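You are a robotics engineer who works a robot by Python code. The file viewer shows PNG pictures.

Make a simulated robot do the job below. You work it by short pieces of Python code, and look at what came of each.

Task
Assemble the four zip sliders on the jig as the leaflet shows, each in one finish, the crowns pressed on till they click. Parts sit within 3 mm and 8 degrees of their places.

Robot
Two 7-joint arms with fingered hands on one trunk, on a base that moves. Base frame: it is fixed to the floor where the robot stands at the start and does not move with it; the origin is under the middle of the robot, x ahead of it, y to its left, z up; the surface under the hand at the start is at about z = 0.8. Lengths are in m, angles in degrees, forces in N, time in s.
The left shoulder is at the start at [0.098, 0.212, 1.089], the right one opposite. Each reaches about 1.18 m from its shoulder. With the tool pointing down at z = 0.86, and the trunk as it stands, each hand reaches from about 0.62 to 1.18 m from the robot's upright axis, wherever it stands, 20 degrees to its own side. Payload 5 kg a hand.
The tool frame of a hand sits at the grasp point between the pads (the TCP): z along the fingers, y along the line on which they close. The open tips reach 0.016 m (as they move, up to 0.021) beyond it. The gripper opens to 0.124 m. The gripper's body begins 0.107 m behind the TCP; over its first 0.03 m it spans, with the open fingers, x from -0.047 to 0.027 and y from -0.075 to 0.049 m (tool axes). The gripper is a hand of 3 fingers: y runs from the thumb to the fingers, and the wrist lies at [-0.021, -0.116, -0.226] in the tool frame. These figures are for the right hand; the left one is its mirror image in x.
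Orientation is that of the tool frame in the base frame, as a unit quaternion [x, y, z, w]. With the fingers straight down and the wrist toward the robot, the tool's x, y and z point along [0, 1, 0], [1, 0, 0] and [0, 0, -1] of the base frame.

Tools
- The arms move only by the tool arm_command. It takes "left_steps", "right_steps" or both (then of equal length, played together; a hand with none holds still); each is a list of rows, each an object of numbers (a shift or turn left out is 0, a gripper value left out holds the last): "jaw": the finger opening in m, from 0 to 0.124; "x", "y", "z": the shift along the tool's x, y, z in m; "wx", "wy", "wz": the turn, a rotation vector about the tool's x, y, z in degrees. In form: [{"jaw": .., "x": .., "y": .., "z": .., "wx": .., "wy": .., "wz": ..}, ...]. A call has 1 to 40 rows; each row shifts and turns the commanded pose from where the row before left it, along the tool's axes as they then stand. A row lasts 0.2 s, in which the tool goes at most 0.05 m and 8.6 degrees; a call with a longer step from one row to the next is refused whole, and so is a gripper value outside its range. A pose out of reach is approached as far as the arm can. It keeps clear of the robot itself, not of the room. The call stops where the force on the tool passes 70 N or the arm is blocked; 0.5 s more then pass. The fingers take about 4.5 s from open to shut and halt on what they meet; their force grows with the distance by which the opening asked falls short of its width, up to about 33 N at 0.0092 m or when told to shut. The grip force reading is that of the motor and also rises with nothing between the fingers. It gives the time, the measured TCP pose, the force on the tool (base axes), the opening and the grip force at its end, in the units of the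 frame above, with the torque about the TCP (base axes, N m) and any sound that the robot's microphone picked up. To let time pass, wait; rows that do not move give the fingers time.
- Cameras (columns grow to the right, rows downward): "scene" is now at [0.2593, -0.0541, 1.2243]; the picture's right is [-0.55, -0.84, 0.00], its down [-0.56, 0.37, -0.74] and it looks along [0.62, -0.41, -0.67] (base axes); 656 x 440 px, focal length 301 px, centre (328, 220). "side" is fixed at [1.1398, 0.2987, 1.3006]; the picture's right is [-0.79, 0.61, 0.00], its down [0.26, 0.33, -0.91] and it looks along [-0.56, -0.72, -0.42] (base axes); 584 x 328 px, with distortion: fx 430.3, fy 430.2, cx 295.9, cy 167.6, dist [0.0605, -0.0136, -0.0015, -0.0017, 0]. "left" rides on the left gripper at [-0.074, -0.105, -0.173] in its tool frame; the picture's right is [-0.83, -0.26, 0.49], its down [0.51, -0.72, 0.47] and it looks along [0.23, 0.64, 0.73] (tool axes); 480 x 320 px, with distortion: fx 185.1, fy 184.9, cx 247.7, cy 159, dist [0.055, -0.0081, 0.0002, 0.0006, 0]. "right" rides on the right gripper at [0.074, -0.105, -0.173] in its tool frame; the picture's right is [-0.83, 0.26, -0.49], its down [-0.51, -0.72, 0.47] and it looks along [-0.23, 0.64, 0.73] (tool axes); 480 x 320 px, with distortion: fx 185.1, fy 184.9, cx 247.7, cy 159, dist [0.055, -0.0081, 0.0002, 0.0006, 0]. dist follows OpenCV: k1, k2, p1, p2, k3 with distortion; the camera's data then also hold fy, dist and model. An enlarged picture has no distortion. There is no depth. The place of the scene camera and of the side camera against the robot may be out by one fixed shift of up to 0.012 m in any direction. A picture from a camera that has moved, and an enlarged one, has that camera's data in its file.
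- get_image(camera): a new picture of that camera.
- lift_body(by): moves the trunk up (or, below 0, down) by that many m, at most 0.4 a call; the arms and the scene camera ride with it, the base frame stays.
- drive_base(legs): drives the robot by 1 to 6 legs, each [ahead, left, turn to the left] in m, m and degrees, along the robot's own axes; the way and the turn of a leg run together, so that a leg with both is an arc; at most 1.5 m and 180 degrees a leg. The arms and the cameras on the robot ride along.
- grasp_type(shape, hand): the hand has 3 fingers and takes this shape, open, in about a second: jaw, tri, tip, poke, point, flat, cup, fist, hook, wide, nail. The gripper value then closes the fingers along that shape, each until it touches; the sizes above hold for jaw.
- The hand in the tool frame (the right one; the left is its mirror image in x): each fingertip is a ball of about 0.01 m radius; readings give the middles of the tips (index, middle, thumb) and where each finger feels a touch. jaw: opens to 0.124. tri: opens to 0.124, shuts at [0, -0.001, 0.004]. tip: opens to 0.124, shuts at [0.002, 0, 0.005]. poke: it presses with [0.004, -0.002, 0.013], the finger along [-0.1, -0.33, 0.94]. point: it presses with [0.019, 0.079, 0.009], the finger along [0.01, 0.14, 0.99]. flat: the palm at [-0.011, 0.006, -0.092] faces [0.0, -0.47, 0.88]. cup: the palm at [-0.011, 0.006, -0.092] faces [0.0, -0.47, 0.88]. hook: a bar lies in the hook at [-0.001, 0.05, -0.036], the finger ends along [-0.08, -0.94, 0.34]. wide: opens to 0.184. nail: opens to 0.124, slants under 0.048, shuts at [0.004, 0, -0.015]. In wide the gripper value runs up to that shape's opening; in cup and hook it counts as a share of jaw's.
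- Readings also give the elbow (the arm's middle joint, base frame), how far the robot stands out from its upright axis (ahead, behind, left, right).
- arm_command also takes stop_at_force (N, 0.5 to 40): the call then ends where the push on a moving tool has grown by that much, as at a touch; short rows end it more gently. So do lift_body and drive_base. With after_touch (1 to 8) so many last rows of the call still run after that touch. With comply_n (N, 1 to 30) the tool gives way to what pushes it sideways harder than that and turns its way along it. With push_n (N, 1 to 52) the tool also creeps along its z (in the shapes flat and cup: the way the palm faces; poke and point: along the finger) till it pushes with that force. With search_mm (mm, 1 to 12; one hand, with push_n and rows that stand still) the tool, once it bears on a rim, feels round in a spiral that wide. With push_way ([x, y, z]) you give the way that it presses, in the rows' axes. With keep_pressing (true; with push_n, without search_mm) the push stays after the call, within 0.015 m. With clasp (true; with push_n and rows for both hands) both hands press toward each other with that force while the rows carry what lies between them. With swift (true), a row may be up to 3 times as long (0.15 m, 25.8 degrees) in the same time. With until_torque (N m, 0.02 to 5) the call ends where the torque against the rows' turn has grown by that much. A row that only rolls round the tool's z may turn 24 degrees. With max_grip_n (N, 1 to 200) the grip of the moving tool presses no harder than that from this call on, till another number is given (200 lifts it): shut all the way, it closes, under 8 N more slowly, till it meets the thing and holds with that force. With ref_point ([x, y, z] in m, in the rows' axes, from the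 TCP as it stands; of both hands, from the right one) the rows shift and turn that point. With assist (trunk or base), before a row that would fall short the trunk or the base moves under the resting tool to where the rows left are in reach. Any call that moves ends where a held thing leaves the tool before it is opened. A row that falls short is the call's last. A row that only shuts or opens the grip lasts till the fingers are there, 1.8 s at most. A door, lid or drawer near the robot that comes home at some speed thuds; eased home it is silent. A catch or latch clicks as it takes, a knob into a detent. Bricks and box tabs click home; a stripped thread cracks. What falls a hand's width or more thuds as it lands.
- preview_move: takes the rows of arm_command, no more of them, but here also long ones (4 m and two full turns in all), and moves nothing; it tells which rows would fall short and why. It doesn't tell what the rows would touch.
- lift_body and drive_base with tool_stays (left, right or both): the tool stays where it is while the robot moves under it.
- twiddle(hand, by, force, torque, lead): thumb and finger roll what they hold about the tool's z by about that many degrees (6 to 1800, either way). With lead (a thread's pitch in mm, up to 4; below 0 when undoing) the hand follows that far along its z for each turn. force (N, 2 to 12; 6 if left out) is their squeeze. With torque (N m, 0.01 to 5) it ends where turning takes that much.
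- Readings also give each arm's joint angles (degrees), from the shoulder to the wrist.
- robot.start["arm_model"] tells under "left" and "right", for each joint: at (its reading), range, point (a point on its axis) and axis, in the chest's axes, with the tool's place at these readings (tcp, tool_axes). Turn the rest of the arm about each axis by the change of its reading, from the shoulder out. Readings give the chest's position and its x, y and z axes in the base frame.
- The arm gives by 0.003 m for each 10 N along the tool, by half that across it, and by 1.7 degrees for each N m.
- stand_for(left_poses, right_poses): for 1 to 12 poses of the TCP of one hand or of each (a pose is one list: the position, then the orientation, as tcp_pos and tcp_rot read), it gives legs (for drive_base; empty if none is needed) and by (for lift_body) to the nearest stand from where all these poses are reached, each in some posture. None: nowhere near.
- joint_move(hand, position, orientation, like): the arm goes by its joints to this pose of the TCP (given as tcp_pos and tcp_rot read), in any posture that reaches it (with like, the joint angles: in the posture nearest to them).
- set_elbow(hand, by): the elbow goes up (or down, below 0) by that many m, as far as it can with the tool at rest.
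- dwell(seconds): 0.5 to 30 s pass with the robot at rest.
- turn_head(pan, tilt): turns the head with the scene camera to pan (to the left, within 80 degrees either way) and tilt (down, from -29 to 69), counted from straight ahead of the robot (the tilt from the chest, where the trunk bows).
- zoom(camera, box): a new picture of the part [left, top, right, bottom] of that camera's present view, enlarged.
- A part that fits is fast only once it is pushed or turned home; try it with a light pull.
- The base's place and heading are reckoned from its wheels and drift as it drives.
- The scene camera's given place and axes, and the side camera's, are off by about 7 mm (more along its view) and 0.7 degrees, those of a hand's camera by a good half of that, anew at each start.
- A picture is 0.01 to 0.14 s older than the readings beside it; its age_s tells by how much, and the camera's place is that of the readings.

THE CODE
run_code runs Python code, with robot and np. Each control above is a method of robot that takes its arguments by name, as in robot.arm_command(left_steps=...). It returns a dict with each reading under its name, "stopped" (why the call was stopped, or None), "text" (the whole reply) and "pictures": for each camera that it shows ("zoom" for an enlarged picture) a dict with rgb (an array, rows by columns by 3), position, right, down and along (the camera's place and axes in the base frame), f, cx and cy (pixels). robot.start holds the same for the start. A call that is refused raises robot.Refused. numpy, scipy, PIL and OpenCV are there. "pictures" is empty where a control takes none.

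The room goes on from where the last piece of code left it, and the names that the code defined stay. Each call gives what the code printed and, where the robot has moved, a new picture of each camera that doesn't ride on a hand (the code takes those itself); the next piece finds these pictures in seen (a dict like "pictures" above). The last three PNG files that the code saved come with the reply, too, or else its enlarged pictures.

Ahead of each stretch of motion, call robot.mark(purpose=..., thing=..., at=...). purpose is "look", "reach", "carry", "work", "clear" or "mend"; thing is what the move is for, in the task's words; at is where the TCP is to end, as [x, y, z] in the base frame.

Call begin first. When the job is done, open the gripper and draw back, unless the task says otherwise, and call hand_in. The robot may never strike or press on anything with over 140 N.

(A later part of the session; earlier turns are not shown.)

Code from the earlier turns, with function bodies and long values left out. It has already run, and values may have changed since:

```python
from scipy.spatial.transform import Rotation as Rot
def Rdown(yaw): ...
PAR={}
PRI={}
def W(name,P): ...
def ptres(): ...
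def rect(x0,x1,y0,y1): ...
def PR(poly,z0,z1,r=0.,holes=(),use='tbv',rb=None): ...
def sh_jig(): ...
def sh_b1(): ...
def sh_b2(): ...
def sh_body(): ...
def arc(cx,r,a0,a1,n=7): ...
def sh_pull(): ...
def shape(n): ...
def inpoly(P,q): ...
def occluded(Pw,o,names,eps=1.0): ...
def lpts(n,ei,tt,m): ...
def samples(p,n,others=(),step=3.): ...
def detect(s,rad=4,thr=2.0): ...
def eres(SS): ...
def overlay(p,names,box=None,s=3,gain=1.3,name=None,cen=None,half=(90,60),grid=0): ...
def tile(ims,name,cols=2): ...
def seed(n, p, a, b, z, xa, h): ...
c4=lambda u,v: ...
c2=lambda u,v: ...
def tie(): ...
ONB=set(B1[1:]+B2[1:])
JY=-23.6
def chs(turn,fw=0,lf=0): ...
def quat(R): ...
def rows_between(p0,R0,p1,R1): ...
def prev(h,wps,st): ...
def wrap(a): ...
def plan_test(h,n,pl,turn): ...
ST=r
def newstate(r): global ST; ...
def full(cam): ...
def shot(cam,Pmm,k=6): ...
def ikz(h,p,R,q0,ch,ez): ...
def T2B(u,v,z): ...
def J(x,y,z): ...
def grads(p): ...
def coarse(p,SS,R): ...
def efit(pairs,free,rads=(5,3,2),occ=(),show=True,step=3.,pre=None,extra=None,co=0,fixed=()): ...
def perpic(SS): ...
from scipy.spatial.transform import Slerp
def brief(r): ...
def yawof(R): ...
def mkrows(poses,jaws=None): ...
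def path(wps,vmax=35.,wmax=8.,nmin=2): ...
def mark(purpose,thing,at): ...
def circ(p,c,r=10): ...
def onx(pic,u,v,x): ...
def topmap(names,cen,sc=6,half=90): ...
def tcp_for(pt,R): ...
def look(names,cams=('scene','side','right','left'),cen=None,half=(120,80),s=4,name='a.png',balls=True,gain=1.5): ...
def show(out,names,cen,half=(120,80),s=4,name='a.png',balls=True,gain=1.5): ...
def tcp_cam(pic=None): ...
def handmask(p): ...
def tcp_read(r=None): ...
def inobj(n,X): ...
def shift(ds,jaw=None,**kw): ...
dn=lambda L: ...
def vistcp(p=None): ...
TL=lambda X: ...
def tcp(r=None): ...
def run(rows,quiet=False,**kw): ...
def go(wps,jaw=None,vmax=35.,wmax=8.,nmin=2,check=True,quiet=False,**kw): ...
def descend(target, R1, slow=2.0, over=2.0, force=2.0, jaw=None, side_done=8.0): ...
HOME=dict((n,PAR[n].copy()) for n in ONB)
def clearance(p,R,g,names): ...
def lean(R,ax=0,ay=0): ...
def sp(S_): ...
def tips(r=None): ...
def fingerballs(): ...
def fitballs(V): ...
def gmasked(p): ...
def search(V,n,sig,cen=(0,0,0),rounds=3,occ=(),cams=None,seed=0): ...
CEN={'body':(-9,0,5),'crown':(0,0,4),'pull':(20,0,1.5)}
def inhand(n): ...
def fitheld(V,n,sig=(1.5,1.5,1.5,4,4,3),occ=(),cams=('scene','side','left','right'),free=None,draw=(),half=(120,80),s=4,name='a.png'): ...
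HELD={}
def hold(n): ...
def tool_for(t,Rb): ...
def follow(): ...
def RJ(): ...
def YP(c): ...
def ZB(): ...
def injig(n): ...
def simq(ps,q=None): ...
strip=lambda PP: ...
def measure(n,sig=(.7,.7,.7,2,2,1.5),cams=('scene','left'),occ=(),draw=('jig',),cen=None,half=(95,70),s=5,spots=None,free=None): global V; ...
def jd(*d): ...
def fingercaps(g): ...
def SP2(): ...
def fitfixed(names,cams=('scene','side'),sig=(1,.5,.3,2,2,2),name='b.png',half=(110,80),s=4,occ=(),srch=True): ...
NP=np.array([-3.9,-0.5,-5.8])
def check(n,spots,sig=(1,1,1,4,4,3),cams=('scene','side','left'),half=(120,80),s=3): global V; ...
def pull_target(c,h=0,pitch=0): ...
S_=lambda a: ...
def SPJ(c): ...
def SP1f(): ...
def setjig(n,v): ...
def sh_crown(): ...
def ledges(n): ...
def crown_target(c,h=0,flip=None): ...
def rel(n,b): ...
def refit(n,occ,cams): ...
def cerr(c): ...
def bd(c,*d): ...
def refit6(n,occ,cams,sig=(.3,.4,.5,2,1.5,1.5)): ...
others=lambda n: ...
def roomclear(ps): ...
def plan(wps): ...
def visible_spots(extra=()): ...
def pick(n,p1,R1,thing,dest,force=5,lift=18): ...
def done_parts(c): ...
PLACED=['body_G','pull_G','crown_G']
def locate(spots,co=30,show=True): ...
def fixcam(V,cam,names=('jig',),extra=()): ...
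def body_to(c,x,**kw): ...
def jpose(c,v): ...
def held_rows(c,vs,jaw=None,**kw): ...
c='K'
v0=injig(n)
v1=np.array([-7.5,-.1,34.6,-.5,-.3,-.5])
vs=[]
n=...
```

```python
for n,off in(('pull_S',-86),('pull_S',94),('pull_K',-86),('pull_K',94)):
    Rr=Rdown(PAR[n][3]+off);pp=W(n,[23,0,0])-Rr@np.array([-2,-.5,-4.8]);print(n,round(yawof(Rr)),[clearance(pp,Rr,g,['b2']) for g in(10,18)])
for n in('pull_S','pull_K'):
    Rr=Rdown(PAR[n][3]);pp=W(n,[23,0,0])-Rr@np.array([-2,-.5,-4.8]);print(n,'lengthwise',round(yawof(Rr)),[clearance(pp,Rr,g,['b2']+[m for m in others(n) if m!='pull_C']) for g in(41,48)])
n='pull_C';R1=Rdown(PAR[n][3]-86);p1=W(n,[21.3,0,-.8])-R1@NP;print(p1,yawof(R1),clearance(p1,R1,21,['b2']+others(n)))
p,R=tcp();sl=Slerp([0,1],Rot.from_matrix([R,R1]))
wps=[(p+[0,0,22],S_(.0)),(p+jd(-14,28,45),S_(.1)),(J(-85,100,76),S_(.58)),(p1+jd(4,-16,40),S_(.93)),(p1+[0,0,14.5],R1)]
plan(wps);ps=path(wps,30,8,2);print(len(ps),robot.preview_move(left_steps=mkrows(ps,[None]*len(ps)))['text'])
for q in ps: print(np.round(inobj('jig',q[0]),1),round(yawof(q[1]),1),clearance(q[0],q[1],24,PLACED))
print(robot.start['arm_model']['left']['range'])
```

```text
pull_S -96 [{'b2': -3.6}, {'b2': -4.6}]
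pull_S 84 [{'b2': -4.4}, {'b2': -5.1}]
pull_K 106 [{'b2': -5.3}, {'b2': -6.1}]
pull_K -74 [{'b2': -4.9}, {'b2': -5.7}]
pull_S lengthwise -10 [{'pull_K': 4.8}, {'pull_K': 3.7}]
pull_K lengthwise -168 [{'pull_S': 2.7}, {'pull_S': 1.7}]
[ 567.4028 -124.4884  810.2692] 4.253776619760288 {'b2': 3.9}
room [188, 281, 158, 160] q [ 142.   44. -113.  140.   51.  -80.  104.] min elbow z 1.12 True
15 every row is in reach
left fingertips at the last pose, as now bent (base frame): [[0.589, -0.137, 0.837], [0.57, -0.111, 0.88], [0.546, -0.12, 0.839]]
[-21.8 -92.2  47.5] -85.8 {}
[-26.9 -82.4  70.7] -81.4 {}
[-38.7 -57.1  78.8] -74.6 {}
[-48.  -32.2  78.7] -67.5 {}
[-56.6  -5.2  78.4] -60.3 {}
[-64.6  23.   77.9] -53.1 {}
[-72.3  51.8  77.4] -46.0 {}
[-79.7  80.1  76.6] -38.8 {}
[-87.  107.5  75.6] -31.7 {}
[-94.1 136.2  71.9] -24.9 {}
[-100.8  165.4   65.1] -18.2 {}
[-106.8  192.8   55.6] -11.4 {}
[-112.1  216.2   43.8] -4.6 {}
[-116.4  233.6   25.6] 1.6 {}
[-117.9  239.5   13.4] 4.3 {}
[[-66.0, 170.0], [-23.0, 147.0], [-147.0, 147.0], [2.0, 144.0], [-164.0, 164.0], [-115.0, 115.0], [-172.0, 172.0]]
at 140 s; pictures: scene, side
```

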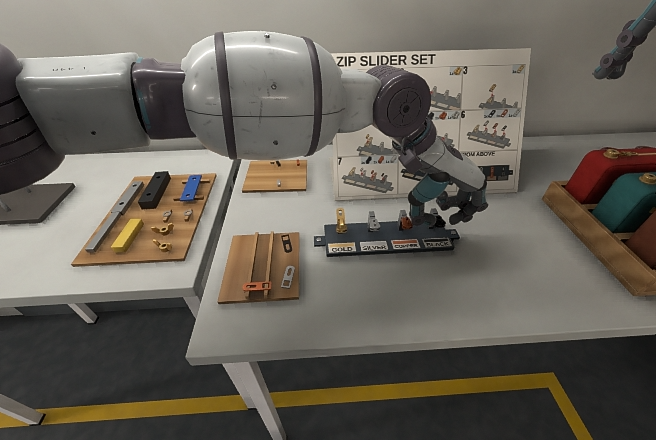

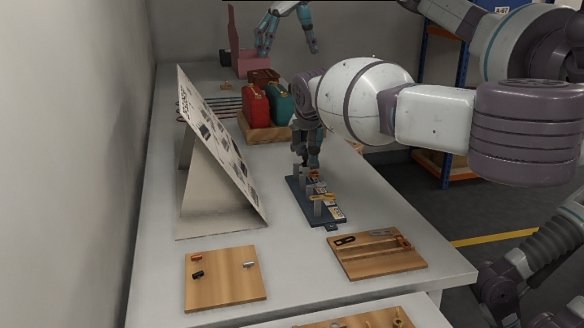

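```python
def go2(wps,jaw,skip=2,vmax=30,wmax=8,extra=(),**kw):
    ps=path(wps,vmax,wmax,2);rows=mkrows(ps,[None]*skip+[jaw]*(len(ps)-skip))
    t=robot.preview_move(left_steps=mkrows(ps+list(extra),[None]*(len(ps)+len(extra))))['text']
    if 'every row' not in t: raise Exception(t)
    return run(rows,**kw)
mark('reach','copper pull',p1)
r=go2(wps,0.021,extra=[(p1-jd(4,0,1),R1)])
locate(SP2());V=look([n],cams=('scene','side','right','left'),cen=W(n,[22,0,8]),s=3);print(np.round((p1-tcp()[0])@R1,2))
```

```text
t: 143.1
left_tcp_pos: [0.5706, -0.1273, 0.8248]
left_tcp_rot: [0.814, 0.58, -0.005, 0.002]
left_ft_force: [-0.8, 0.4, -0.3]
left_torque: [-0.02, 0.01, -0.03]
left_finger_gap: 0.0224
left_grip_force: 0.1
left_fingertips: [[-0.0052, 0.0204, -0.0141], [0.0128, -0.0041, -0.0569], [-0.0033, -0.0221, -0.0159]]
left_joint angles: [140.3, 44.7, -111.6, 140.0, 50.3, -80.2, 103.1]
left_elbow: [0.6054, 0.3401, 1.1655]
left joints allow a turn about the tool's z of: [260.0, -70.0]
chest position: [0.0769, -0.0282, 1.0995]
stopped: None
[('left', 78, 550, 0.41), ('left', 78, 474, 0.37), ('left', 78, 340, 0.14)]
e_left_78 [0.89 1.01 1.26 0.11 0.05 0.13] yaw 4.53 vs reckoned (jig axes) [ 2.94 -1.3  -0.  ] [-0.48  0.13  0.27]
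[ 1.51 -2.84 14.5 ]
at 143 s; pictures: scene, side, a.png
```

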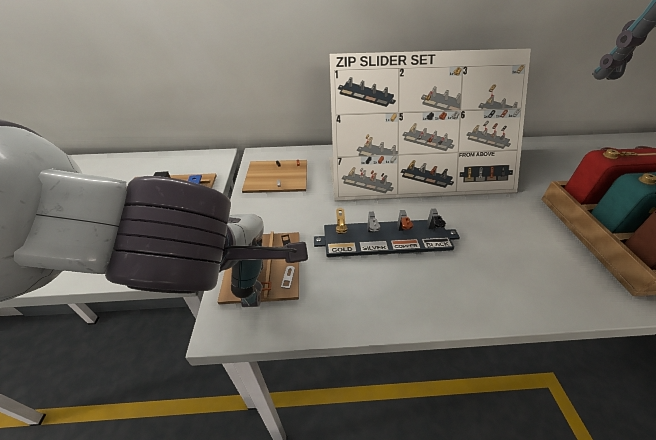

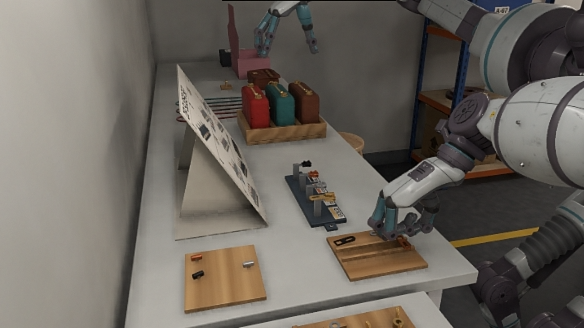

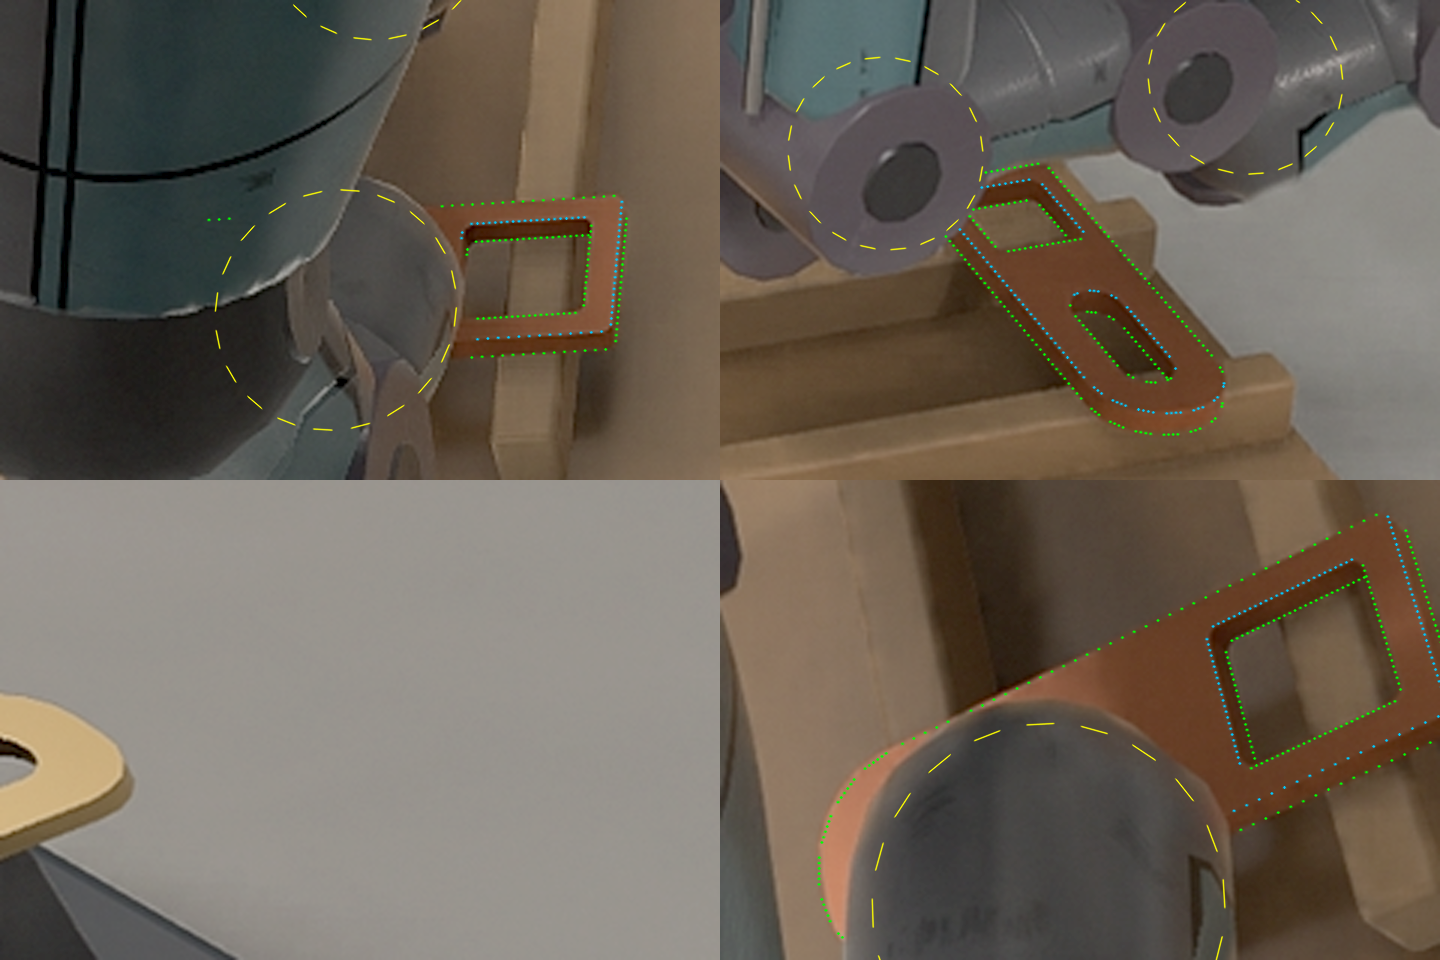

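```python
def pick2(n,p1,R1,thing,dest,spots,force=5,lift=18,tol=.7):
    mark('reach',thing,p1)
    go([(p1+[0,0,9],R1),(p1,R1)],vmax=4.5,quiet=True,stop_at_force=4)
    if ST['stopped']:return False
    locate(spots());d=p1-tcp()[0];print('left to go (tool axes)',np.round(d@R1,2))
    if np.abs(d).max()>2.5:return False
    rows=[dict(jaw=0.0),dict(jaw=0.0)]
    if abs(d[2])>tol or abs((d@R1)[0])>1.2: rows=mkrows([(p1,tcp()[1])],[None])+rows
    r=run(rows,max_grip_n=force,quiet=True);print({k:r.get(k) for k in('left_touch','left_finger_gap','left_grip_force','left_mean force')})
    ONB.discard(n);HOME[n]=PAR[n].copy();hold(n);HELD['t']=HELD['t']+[0,-1.3,0]
    mark('carry',thing,dest)
    r=shift([[0,0,3],[0,0,(lift-3)/2],[0,0,(lift-3)/2]]);return not r['stopped']
ok=pick2('pull_C',p1,R1,'copper pull',J(3,-30,36),SP2);print(ok)
if ok: check('pull_C',SP2(),(1.2,1,1,5,8,5),cams=('side','left'),half=(150,100),s=3)
```

```text
rows 5 read err mm [-1.32 -0.14 -0.67] deg [ 0.17  0.09 -0.46]
[('left', 79, 607, 0.38), ('left', 79, 516, 0.38), ('left', 79, 332, 0.12)]
e_left_79 [1.73 1.68 0.11 0.1  0.02 0.18] yaw 3.97 vs reckoned (jig axes) [-0.68  2.15 -0.54] [ 0.21  0.22 -0.28]
left to go (tool axes) [-2.19  0.52 -0.54]
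{'left_touch': [[-0.0041, 0.0055, -0.009], None, [-0.0023, -0.0093, -0.007]], 'left_finger_gap': 0.0081, 'left_grip_force': 4.9, 'left_mean force': [-0.08, 0.29, 0.86]}
t: 147.3
left_tcp_pos: [0.5678, -0.125, 0.8261]
left_tcp_rot: [0.817, 0.576, 0.0, 0.0]
left_ft_force: [0.4, 0.2, 0.4]
left_torque: [-0.02, 0.01, 0.01]
left_finger_gap: 0.0078
left_grip_force: 4.9
left_fingertips: [[-0.0061, 0.0124, -0.0146], [0.013, -0.0027, -0.0694], [-0.0028, -0.0159, -0.0168]]
left_touch: [[-0.0044, 0.0059, -0.0074], -, [-0.0019, -0.009, -0.0075]]
left_joint angles: [141.2, 44.7, -111.7, 140.4, 50.9, -80.4, 102.5]
left_elbow: [0.603, 0.3371, 1.171]
left joints allow a turn about the tool's z of: [260.0, -70.0]
chest position: [0.0778, -0.0285, 1.0992]
stopped: None
True
[('left', 81, 397, 0.45), ('left', 81, 507, 0.35), ('left', 81, 338, 0.13)]
e_left_81 [ 0.78  0.84  0.57  0.17 -0.03  0.07] yaw 3.95 vs reckoned (jig axes) [ 0.4  -0.24 -0.31] [-0.   -0.1  -0.02]
n 458 median|r| 0.17
  pull_C [ 556.66 -147.43  830.56   65.89   -8.67   -0.33] +- [0.08 0.03 0.11 0.14 0.21 0.31]
[('side', 81, 128, 0.27), ('left', 81, 330, 0.33)]
score 1227 in tool [-24.95  -2.79  -2.68] balls [[22.2, -14.1, 7.3], [23.1, 14.3, 10.4]]
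inhand rot [  4.4   8.5 179.6]
at 147 s; pictures: scene, side, a.png
```

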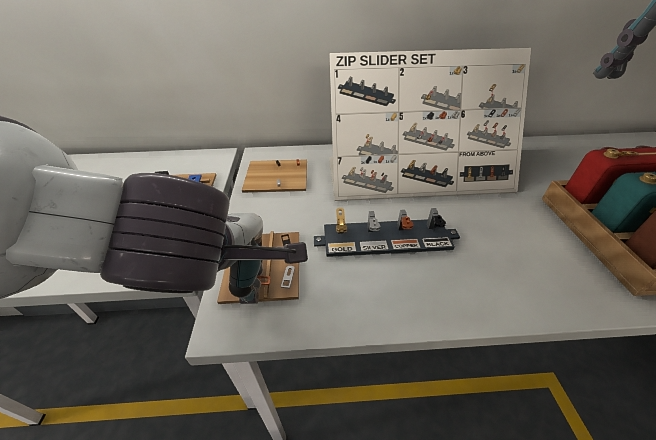

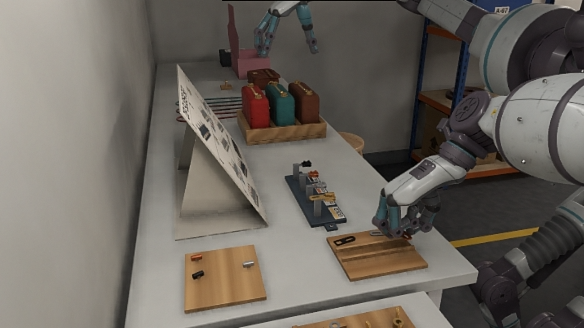

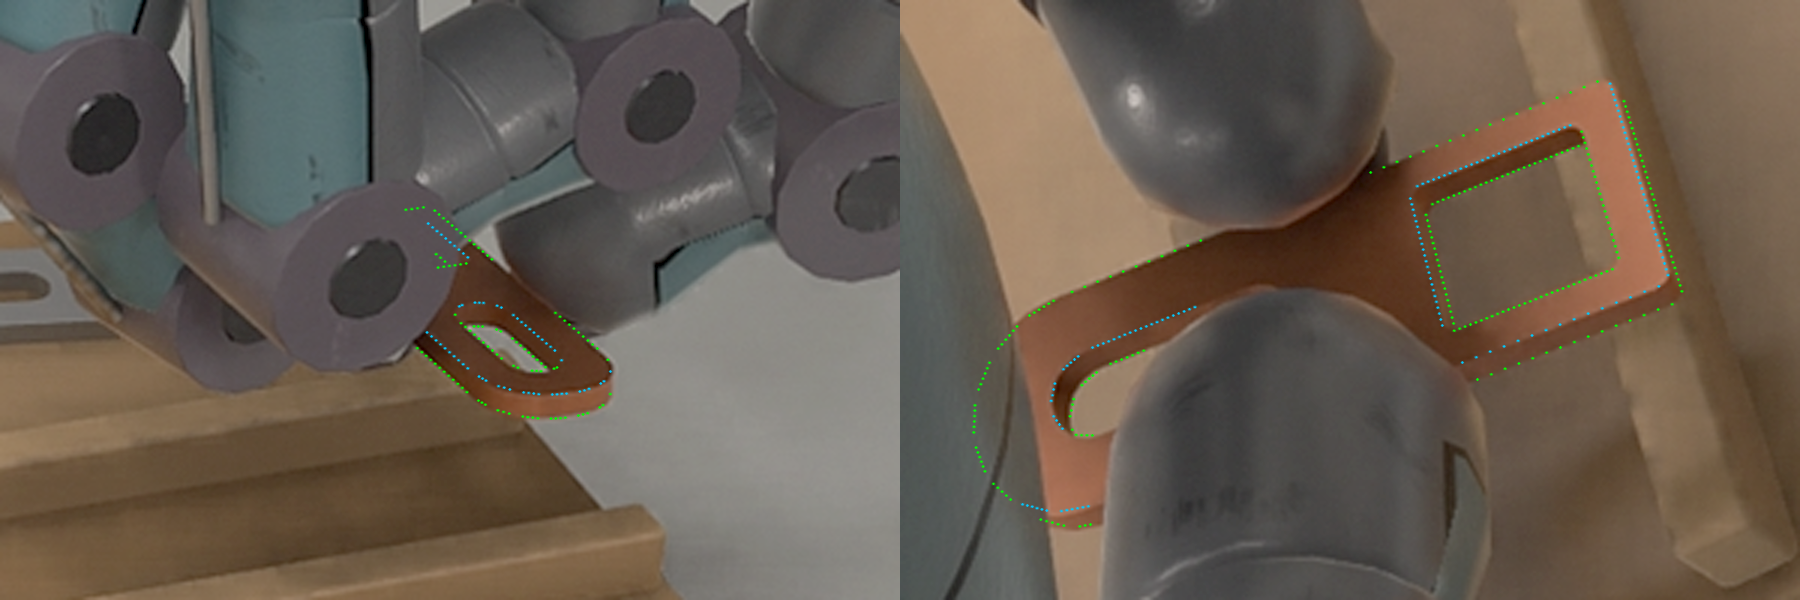

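```python
c='C';n='pull_C';p,R=tcp()
pe,Re=tool_for(*pull_target(c,11.5));pf,Rf=tool_for(*pull_target(c,0.4));sl=Slerp([0,1],Rot.from_matrix([R,Re]));print(yawof(Re),pe)
for g in(8,14,18,20):print(g,clearance(pf,Rf,g,[m for m in PLACED if m!='body_C']))
wps=[(p+jd(8,-22,30),S_(.08)),(J(-55,100,82),S_(.55)),(pe+jd(-6,22,24),S_(.93)),(pe,Re)]
plan(wps+[(pf,Rf)]);ps=path(wps,28,7,2);print(len(ps),robot.preview_move(left_steps=mkrows(ps+[(pf,Rf)],[None]*(len(ps)+1)))['text'])
for q in ps: print(np.round(inobj('jig',q[0]),1),round(yawof(q[1]),1),clearance(q[0],q[1],10,PLACED))
```

```text
-85.8294992318639 [ 570.3989 -420.9423  858.6271]
8 {}
14 {}
18 {}
20 {}
room [131, 236, 123, 117] q [128.  17. -95.  90. 113. -54. -22.] min elbow z 1.1 True
15 every row is in reach
left fingertips at the last pose, as now bent (base frame): [[0.563, -0.431, 0.862], [0.593, -0.427, 0.913], [0.575, -0.406, 0.864]]
[-115.2  232.5   27.8] 1.7 {}
[-109.2  216.6   47.1] -3.5 {}
[-101.6  199.5   56.7] -10.3 {}
[-93.4 181.5  65. ] -17.0 {}
[-84.7 162.8  71.8] -23.8 {}
[-75.6 143.6  77.1] -30.6 {}
[-66.2 123.8  80.5] -37.4 {}
[-56.8 103.8  82. ] -44.1 {}
[-46.8  82.9  81.8] -50.9 {}
[-36.   60.6  80.8] -57.7 {}
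[-24.8  37.8  78.9] -64.5 {}
[-14.2  15.7  76.1] -71.3 {}
[-4.8 -4.8 72.3] -78.0 {}
[  1.5 -23.3  58.2] -83.5 {}
[  3.1 -31.1  47.3] -85.8 {}
at 147 s; pictures: scene, side
```

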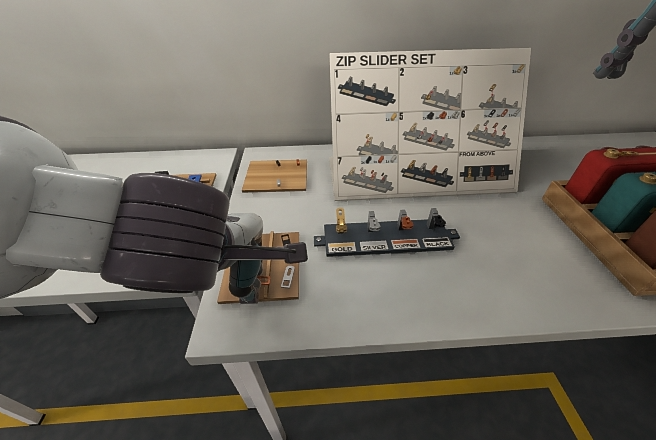

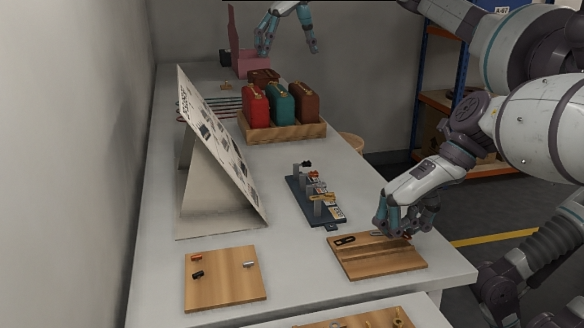

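```python
mark('carry','copper pull',pf)
r=go(wps,vmax=28,wmax=7);measure(n,(1,1,1,3,4,2),occ=['body_'+c],half=(130,90),s=3.5,cen=(10,0,0));print('vs body',np.round(rel(n,'body_'+c),2))
```

```text
t: 150.8
left_tcp_pos: [0.5729, -0.4227, 0.8589]
left_tcp_rot: [0.984, -0.165, -0.071, -0.021]
left_ft_force: [-0.2, -0.3, -0.5]
left_torque: [0.04, 0.03, 0.0]
left_finger_gap: 0.0076
left_grip_force: 4.9
left_fingertips: [[-0.0061, 0.0124, -0.0146], [0.013, -0.0027, -0.0694], [-0.0018, -0.0161, -0.0176]]
left_touch: [[-0.004, 0.0047, -0.0077], -, [-0.0019, -0.0085, -0.007]]
left_joint angles: [128.2, 17.3, -93.8, 89.5, 112.2, -55.2, -21.1]
left_elbow: [0.6419, 0.1052, 1.1061]
left joints allow a turn about the tool's z of: [140.0, -210.0]
chest position: [0.0778, -0.0285, 1.0993]
stopped: None
rows 15 read err mm [ 0.96 -3.29  0.96] deg [-0.01 -0.05  0.19]
[('left', 82, 301, 0.12), ('left', 82, 219, 0.14), ('left', 82, 331, 0.15)]
e_left_82 [-0.55  2.06 -0.42 -0.15 -0.09  0.04] yaw -85.6 vs reckoned (jig axes) [ 1.37 -1.25  0.84] [-0.09 -0.19  0.23]
e_scene_82 [-0.09 -0.04 -0.05  0.   -0.01  0.01] [('scene', 82, 517, 0.14), ('scene', 82, 528, 0.11)]
n 586 median|r| 0.12
  pull_C [ 549.53 -410.86  866.28  -25.26   -0.36   -1.46] +- [0.02 0.05 0.07 0.13 0.18 0.36]
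[('scene', 82, 239, 0.19), ('left', 82, 347, 0.22)]
score 1492 in tool [-25.02  -4.12  -3.2 ] balls [[21.9, -14.2, 7.4], [22.5, 14.2, 10.4]]
IN JIG [-20.04  -0.19  54.93  -1.75  -0.36  -1.46] inhand rot [  6.1   8.6 178.4]
vs body [-12.22   0.08  20.45  -0.85  -0.71  -2.12]
at 151 s; pictures: scene, side, a.png
```

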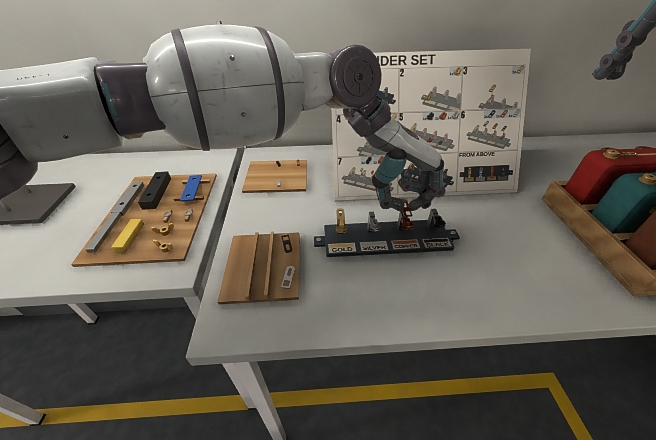

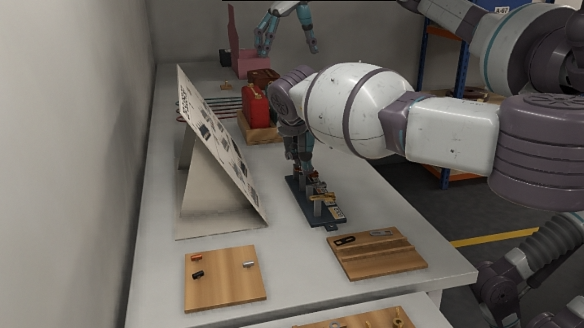

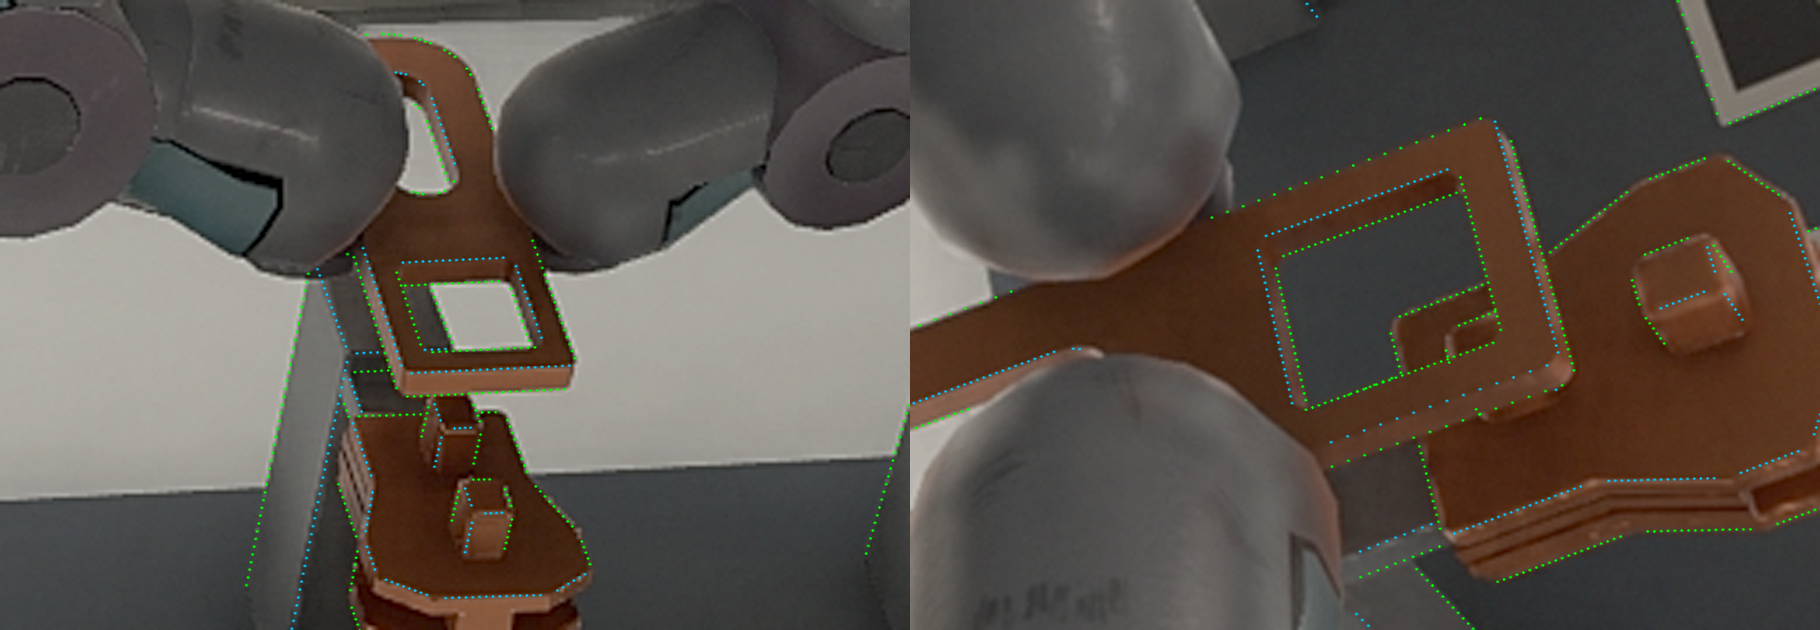

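```python
x0=injig('body_'+c)[0]-13.4
vs=[[x0+.3,0,51.5,-.8,0,-1],[x0,0,48.5,-.4,0,-.7],[x0,0,45.8,-.4,0,-.7],[x0,0,43.9,-.4,0,-.7],[x0,0,42.75,-.4,0,-.7]]
r=held_rows(c,vs,stop_at_force=3);measure(n,(1,1,1,3,4,2),occ=['body_'+c],half=(130,90),s=3.5,cen=(10,0,0));print('vs body',np.round(rel(n,'body_'+c),2))
```

```text
t: 153.0
left_tcp_pos: [0.5688, -0.4181, 0.8469]
left_tcp_rot: [0.985, -0.155, -0.072, -0.028]
left_ft_force: [0.1, -0.7, -0.4]
left_torque: [-0.03, 0.01, -0.01]
left_finger_gap: 0.0077
left_grip_force: 5.0
left_fingertips: [[-0.0061, 0.0124, -0.0146], [0.013, -0.0027, -0.0694], [-0.0018, -0.0161, -0.0176]]
left_touch: [[-0.0043, 0.005, -0.0077], -, [-0.0019, -0.0088, -0.0073]]
left_joint angles: [127.8, 17.5, -94.6, 90.4, 110.8, -54.5, -19.0]
left_elbow: [0.6428, 0.1093, 1.0993]
left joints allow a turn about the tool's z of: [140.0, -200.0]
chest position: [0.0779, -0.0286, 1.0992]
stopped in row 5 (left hand): the force on the tool changed by as much as was asked; the commanded pose now lies on the row's line, as far along as the tool got
stopped: stopped in row 5 (left hand): the force on the tool changed by as much as was asked; the commanded pose now lies on the row's line, as far along as the tool got
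[('left', 83, 266, 0.11), ('left', 83, 204, 0.11), ('left', 83, 316, 0.09)]
e_left_83 [-0.2   1.14  0.15  0.14  0.02 -0.02] yaw -84.5 vs reckoned (jig axes) [-0.91  1.31 -0.11] [ 0.12  0.07 -0.02]
e_scene_83 [-0.04  0.12  0.02 -0.    0.   -0.01] [('scene', 83, 660, 0.13), ('scene', 83, 486, 0.11)]
n 471 median|r| 0.14
  pull_C [ 546.   -408.11  853.58  -24.46   -0.19   -0.38] +- [0.03 0.08 0.13 0.16 0.23 0.43]
[('scene', 83, 196, 0.23), ('left', 83, 275, 0.33)]
score 1079 in tool [-24.79  -4.1   -2.85] balls [[21.9, -14.2, 7.5], [22.6, 14.2, 10.3]]
IN JIG [-24.37   0.92  42.23  -0.95  -0.19  -0.38] inhand rot [  6.4   9.1 178.7]
vs body [-16.49   0.98   7.71  -0.05  -0.52  -1.05]
at 153 s; pictures: scene, side, a.png
```

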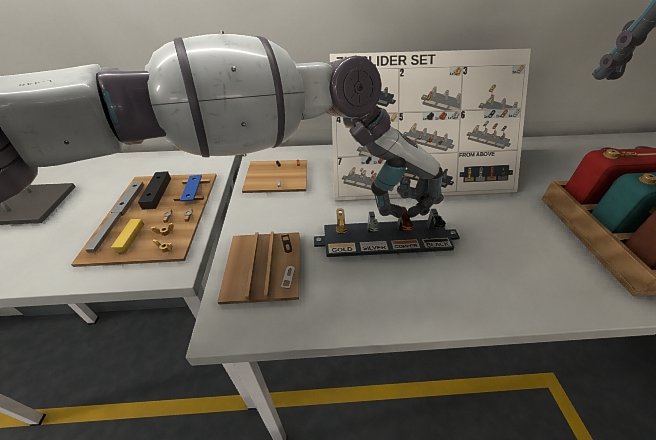

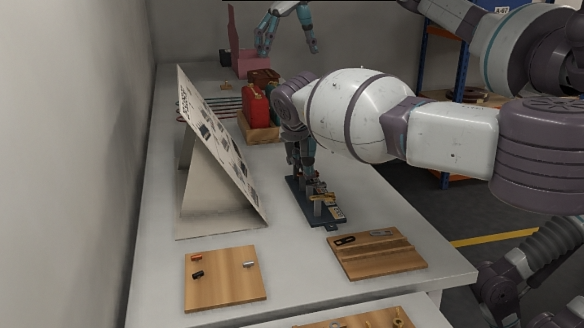

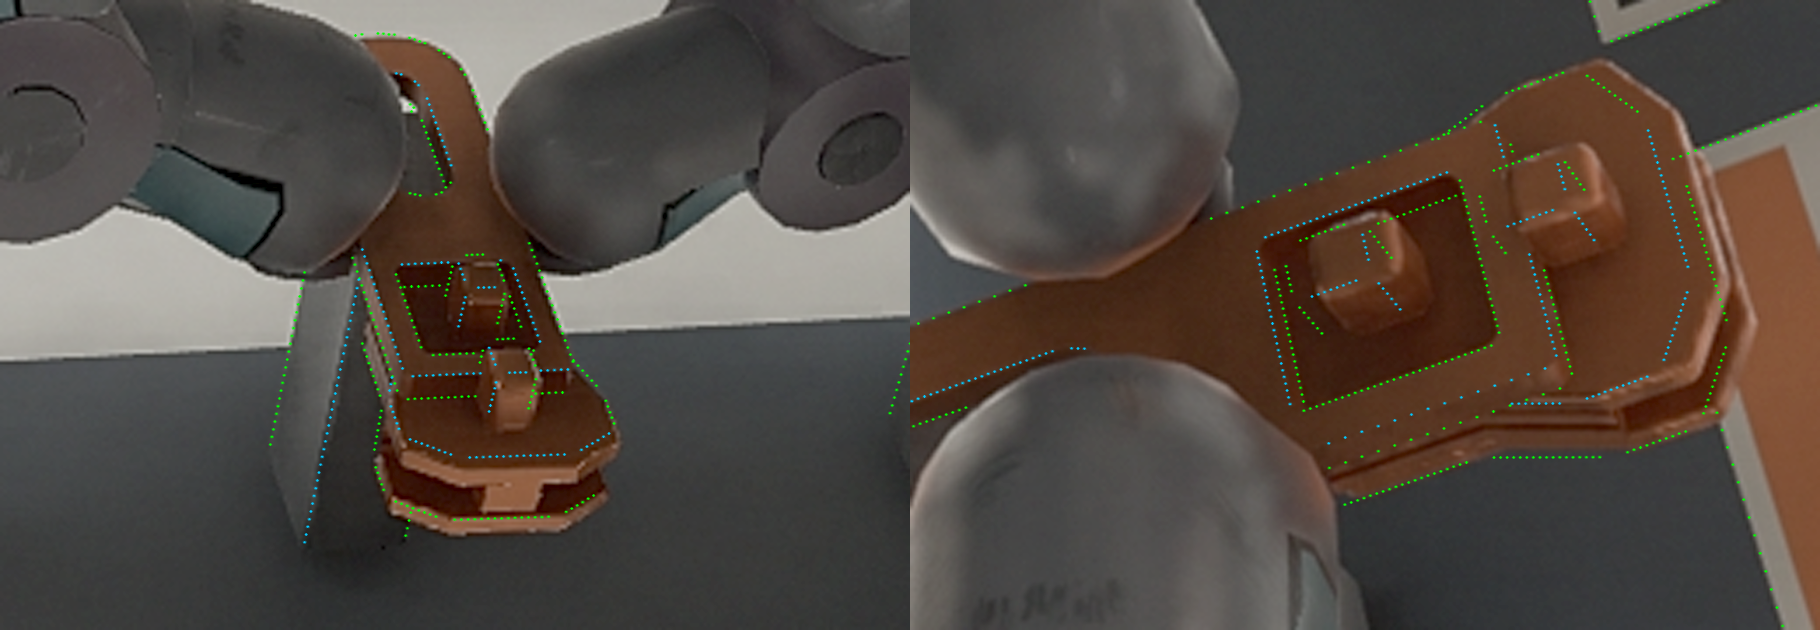

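```python
def refit2(nb,occ,cams,sig=(1.5,.5,.3,2,1,1)):
    VV={k:V[k] for k in cams};search(VV,nb,sig,CEN['body'],occ=['jig']+occ)
    PRI[nb]=(PAR[nb].copy(),np.array([1,1,1,3,3,3.]));SS=efit([(VV[k],[nb]) for k in VV],{nb:None},(2,1.5),occ=['jig']+occ,step=2,show=False);del PRI[nb];perpic(SS);print(nb,'IN JIG',np.round(injig(nb),2))
def mpull(c,cams=('scene','left'),**kw):
    n='pull_'+c;measure(n,(1,1,1,3,4,2),cams=cams,occ=['body_'+c],half=(130,90),s=3.5,cen=(10,0,0),**kw);refit2('body_'+c,[n],cams);print('vs body',np.round(rel(n,'body_'+c),2))
    show(V,[n,'jig','body_'+c],W(n,[10,0,0]),(130,90),3.5,balls=False)
refit2('body_C',['pull_C'],('scene','left'))
mark('mend','copper pull',tcp()[0]+jd(3,0,0))
r=shift([jd(1.4,-.3,0),jd(1.4,-.3,0)],stop_at_force=4);mpull(c)
```

```text
[('scene', 83, 157, 0.49), ('left', 83, 226, 0.62)]
body_C IN JIG [-8.83 -0.03 34.95  0.42 -2.41  0.52]
t: 153.7
left_tcp_pos: [0.5723, -0.4201, 0.8461]
left_tcp_rot: [0.985, -0.155, -0.072, -0.028]
left_ft_force: [0.2, -0.1, 0.1]
left_torque: [0.01, 0.02, -0.02]
left_finger_gap: 0.0076
left_grip_force: 4.9
left_fingertips: [[-0.0061, 0.0124, -0.0146], [0.013, -0.0027, -0.0694], [-0.0018, -0.0161, -0.0176]]
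left_touch: [[-0.0042, 0.0048, -0.0087], -, [-0.0015, -0.0092, -0.0071]]
left_joint angles: [127.6, 17.3, -94.4, 89.9, 110.9, -54.7, -19.4]
left_elbow: [0.6398, 0.1084, 1.1]
left joints allow a turn about the tool's z of: [140.0, -200.0]
chest position: [0.0779, -0.0286, 1.0992]
stopped: None
[('left', 84, 279, 0.12), ('left', 84, 224, 0.13), ('left', 84, 318, 0.12)]
e_left_84 [-0.57  2.   -0.48  0.06 -0.02 -0.03] yaw -84.5 vs reckoned (jig axes) [-0.1   0.43  0.18] [ 0.01 -0.02  0.  ]
e_scene_84 [-0.05  0.17  0.08 -0.    0.01 -0.01] [('scene', 84, 638, 0.12), ('scene', 84, 487, 0.11)]
n 485 median|r| 0.14
  pull_C [ 548.36 -409.35  853.77  -24.31   -0.17   -0.48] +- [0.03 0.08 0.12 0.15 0.22 0.41]
[('scene', 84, 201, 0.23), ('left', 84, 284, 0.27)]
score 1166 in tool [-24.83  -4.09  -2.87] balls [[21.8, -14.2, 7.6], [22.7, 14.1, 10.3]]
IN JIG [-21.71   0.73  42.42  -0.8   -0.17  -0.48] inhand rot [  6.3   9.  178.6]
[('scene', 84, 165, 0.5), ('left', 84, 247, 0.63)]
body_C IN JIG [-9.01 -0.04 34.79  0.09 -1.66  0.56]
vs body [-12.47   0.86   7.98  -0.9    1.48  -1.06]
at 154 s; pictures: scene, side, a.png
```

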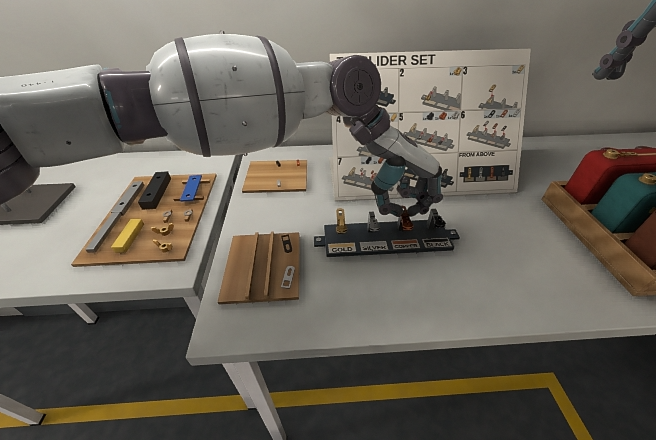

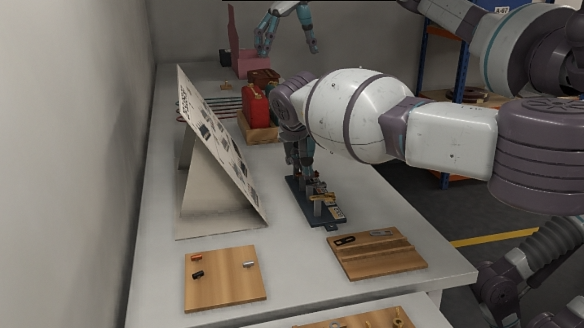

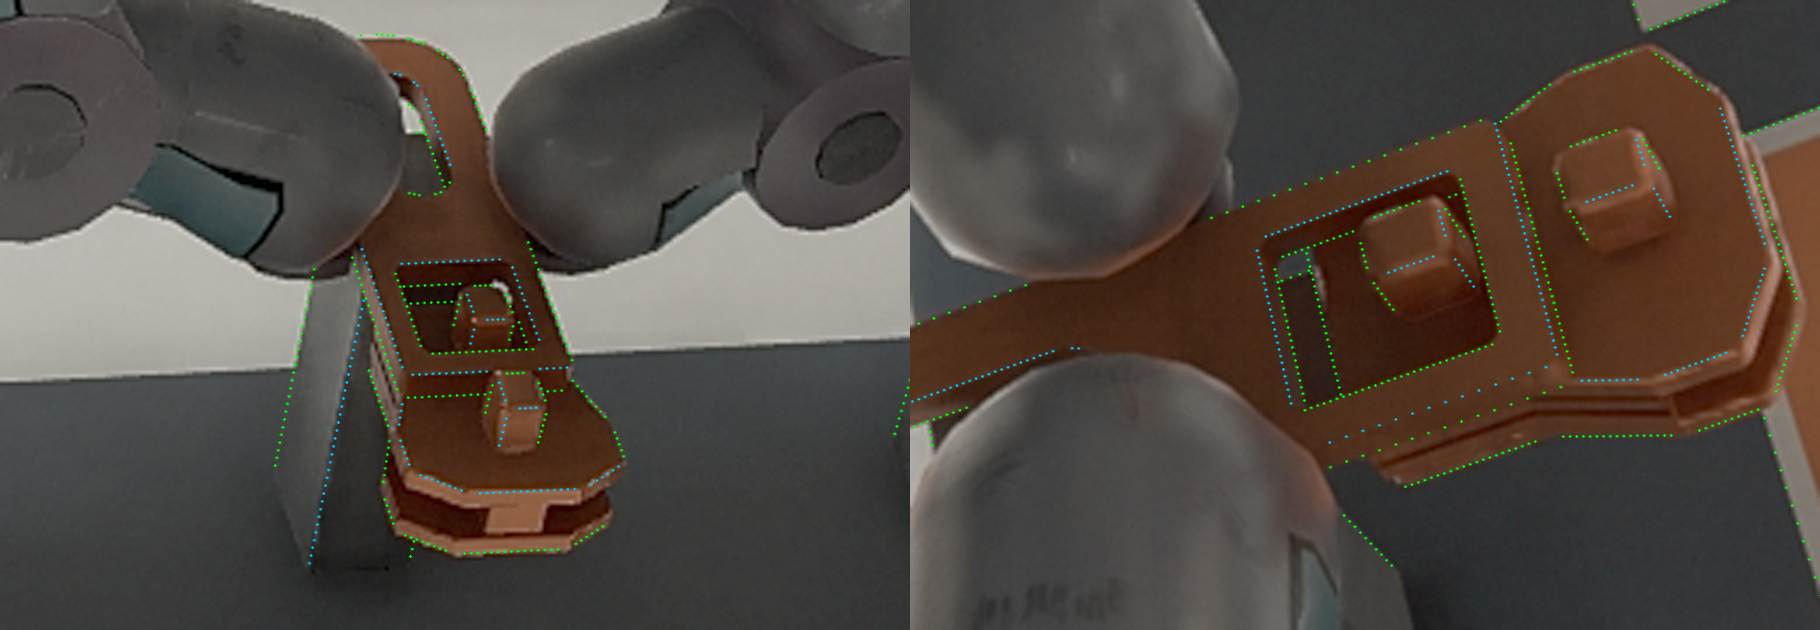

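```python
mark('clear','copper pull',tcp()[0]+[0,0,20])
r=shift([jd(0,.3,-.2)],jaw=0.02,quiet=True);HELD.clear();PLACED.append('pull_C')
locate(SPJ('C'));fitfixed(['pull_C','body_C'],cams=('scene','left'),half=(130,90),s=3.5,name='a.png')
p,R=tcp();n='pull_K';NL=np.array([-2.5,-.5,-4.8])
R1=Rdown(PAR[n][3]);p1=W(n,[23,0,0])-R1@NL
Rk=lean(Rdown(JY),10,0);pk=J(1.5,-90,46)-Rk@NL
print(np.round((Rk@[0,-20,0])@RJ(),1))
for wp in ([((p+[0,0,40])/1000,R),(J(-15,100,75)/1000,-130),((p1+[0,0,15])/1000,R1),(p1/1000,R1),((p1+[0,0,60])/1000,-150),(J(-15,60,85)/1000,-80),((pk+[0,0,30])/1000,-5),(pk/1000,Rk)],):
    print(prev('left',wp,ST)['text'])
    o=simq(path([(np.array(a)*1000,Rdown(b+JY) if np.isscalar(b) else b) for a,b in wp]))
    for q,e,ok in o[::3]:print(np.round(q),np.round(e,2),ok)
print({k:v for k,v in ST.items() if k.startswith('right_')})
```

```text
[('left', 85, 272, 0.12), ('left', 85, 210, 0.11), ('left', 85, 320, 0.11)]
e_left_85 [-1.36  2.63  0.48  0.13  0.07 -0.01] yaw -84.49 vs reckoned (jig axes) [ 0.2  -0.4  -1.07] [0.03 0.08 0.01]
e_scene_85 [-0.1   0.04  0.11  0.   -0.01 -0.  ] [('scene', 85, 643, 0.12)]
[('scene', 85, 253, 0.22), ('left', 85, 375, 0.28)]
pull_C IN JIG [-21.47   0.72  42.27  -0.93   0.02   0.1 ]
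[('scene', 85, 169, 0.42), ('left', 85, 246, 0.57)]
body_C IN JIG [-8.9  -0.18 34.53  0.04 -1.36  0.65]
[-19.7   0.    3.5]
every row is in reach
left fingertips at the last pose, as now bent (base frame): [[0.565, -0.485, 0.865], [0.557, -0.462, 0.911], [0.53, -0.466, 0.874]]
[129.  17. -94.  90. 112. -56. -19.] [0.54 0.36 1.11] True
[127.  19. -89.  89. 118. -65. -39.] [0.54 0.37 1.1 ] True
[125.  25. -85.  90. 122. -78. -64.] [0.52 0.41 1.08] True
[123.  27. -85.  89. 124. -93. -88.] [0.52 0.43 1.07] True
[ 120.   26.  -87.   86.  119. -102. -107.] [0.52 0.42 1.04] True
[123.  31. -84.  90. 124. -93. -87.] [0.5  0.46 1.07] True
[124.  33. -84.  96. 122. -78. -65.] [0.49 0.48 1.08] True
[127.  33. -88. 102. 113. -62. -38.] [0.49 0.47 1.1 ] True
[133.  30. -95. 107.  97. -50.  -3.] [0.5  0.45 1.14] True
[ 139.   23. -100.  109.   77.  -50.   39.] [0.52 0.4  1.18] True
[ 141.   13. -102.  107.   66.  -62.   72.] [0.54 0.32 1.2 ] True
[ 141.    5. -102.  102.   65.  -77.   95.] [0.55 0.25 1.2 ] True
{'right_tcp_pos': [0.4285, -0.6655, 1.086], 'right_tcp_rot': [0.819, 0.574, 0.0, 0.0], 'right_ft_force': [-0.1, -0.1, -0.3], 'right_torque': [0.01, 0.0, -0.01], 'right_finger_gap': 0.1237, 'right_grip_force': 0.0, 'right_shape': 'jaw', 'right_fingertips': [[0.0089, 0.0711, 0.0045], [-0.0158, 0.0726, 0.0048], [0.0, -0.0719, 0.0017]], 'right_joint angles': [41.8, 103.1, 14.4, 115.4, 92.9, -69.5, 30.1], 'right_elbow': [-0.118, -0.6776, 1.2099]}
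at 155 s; pictures: scene, side, a.png
```

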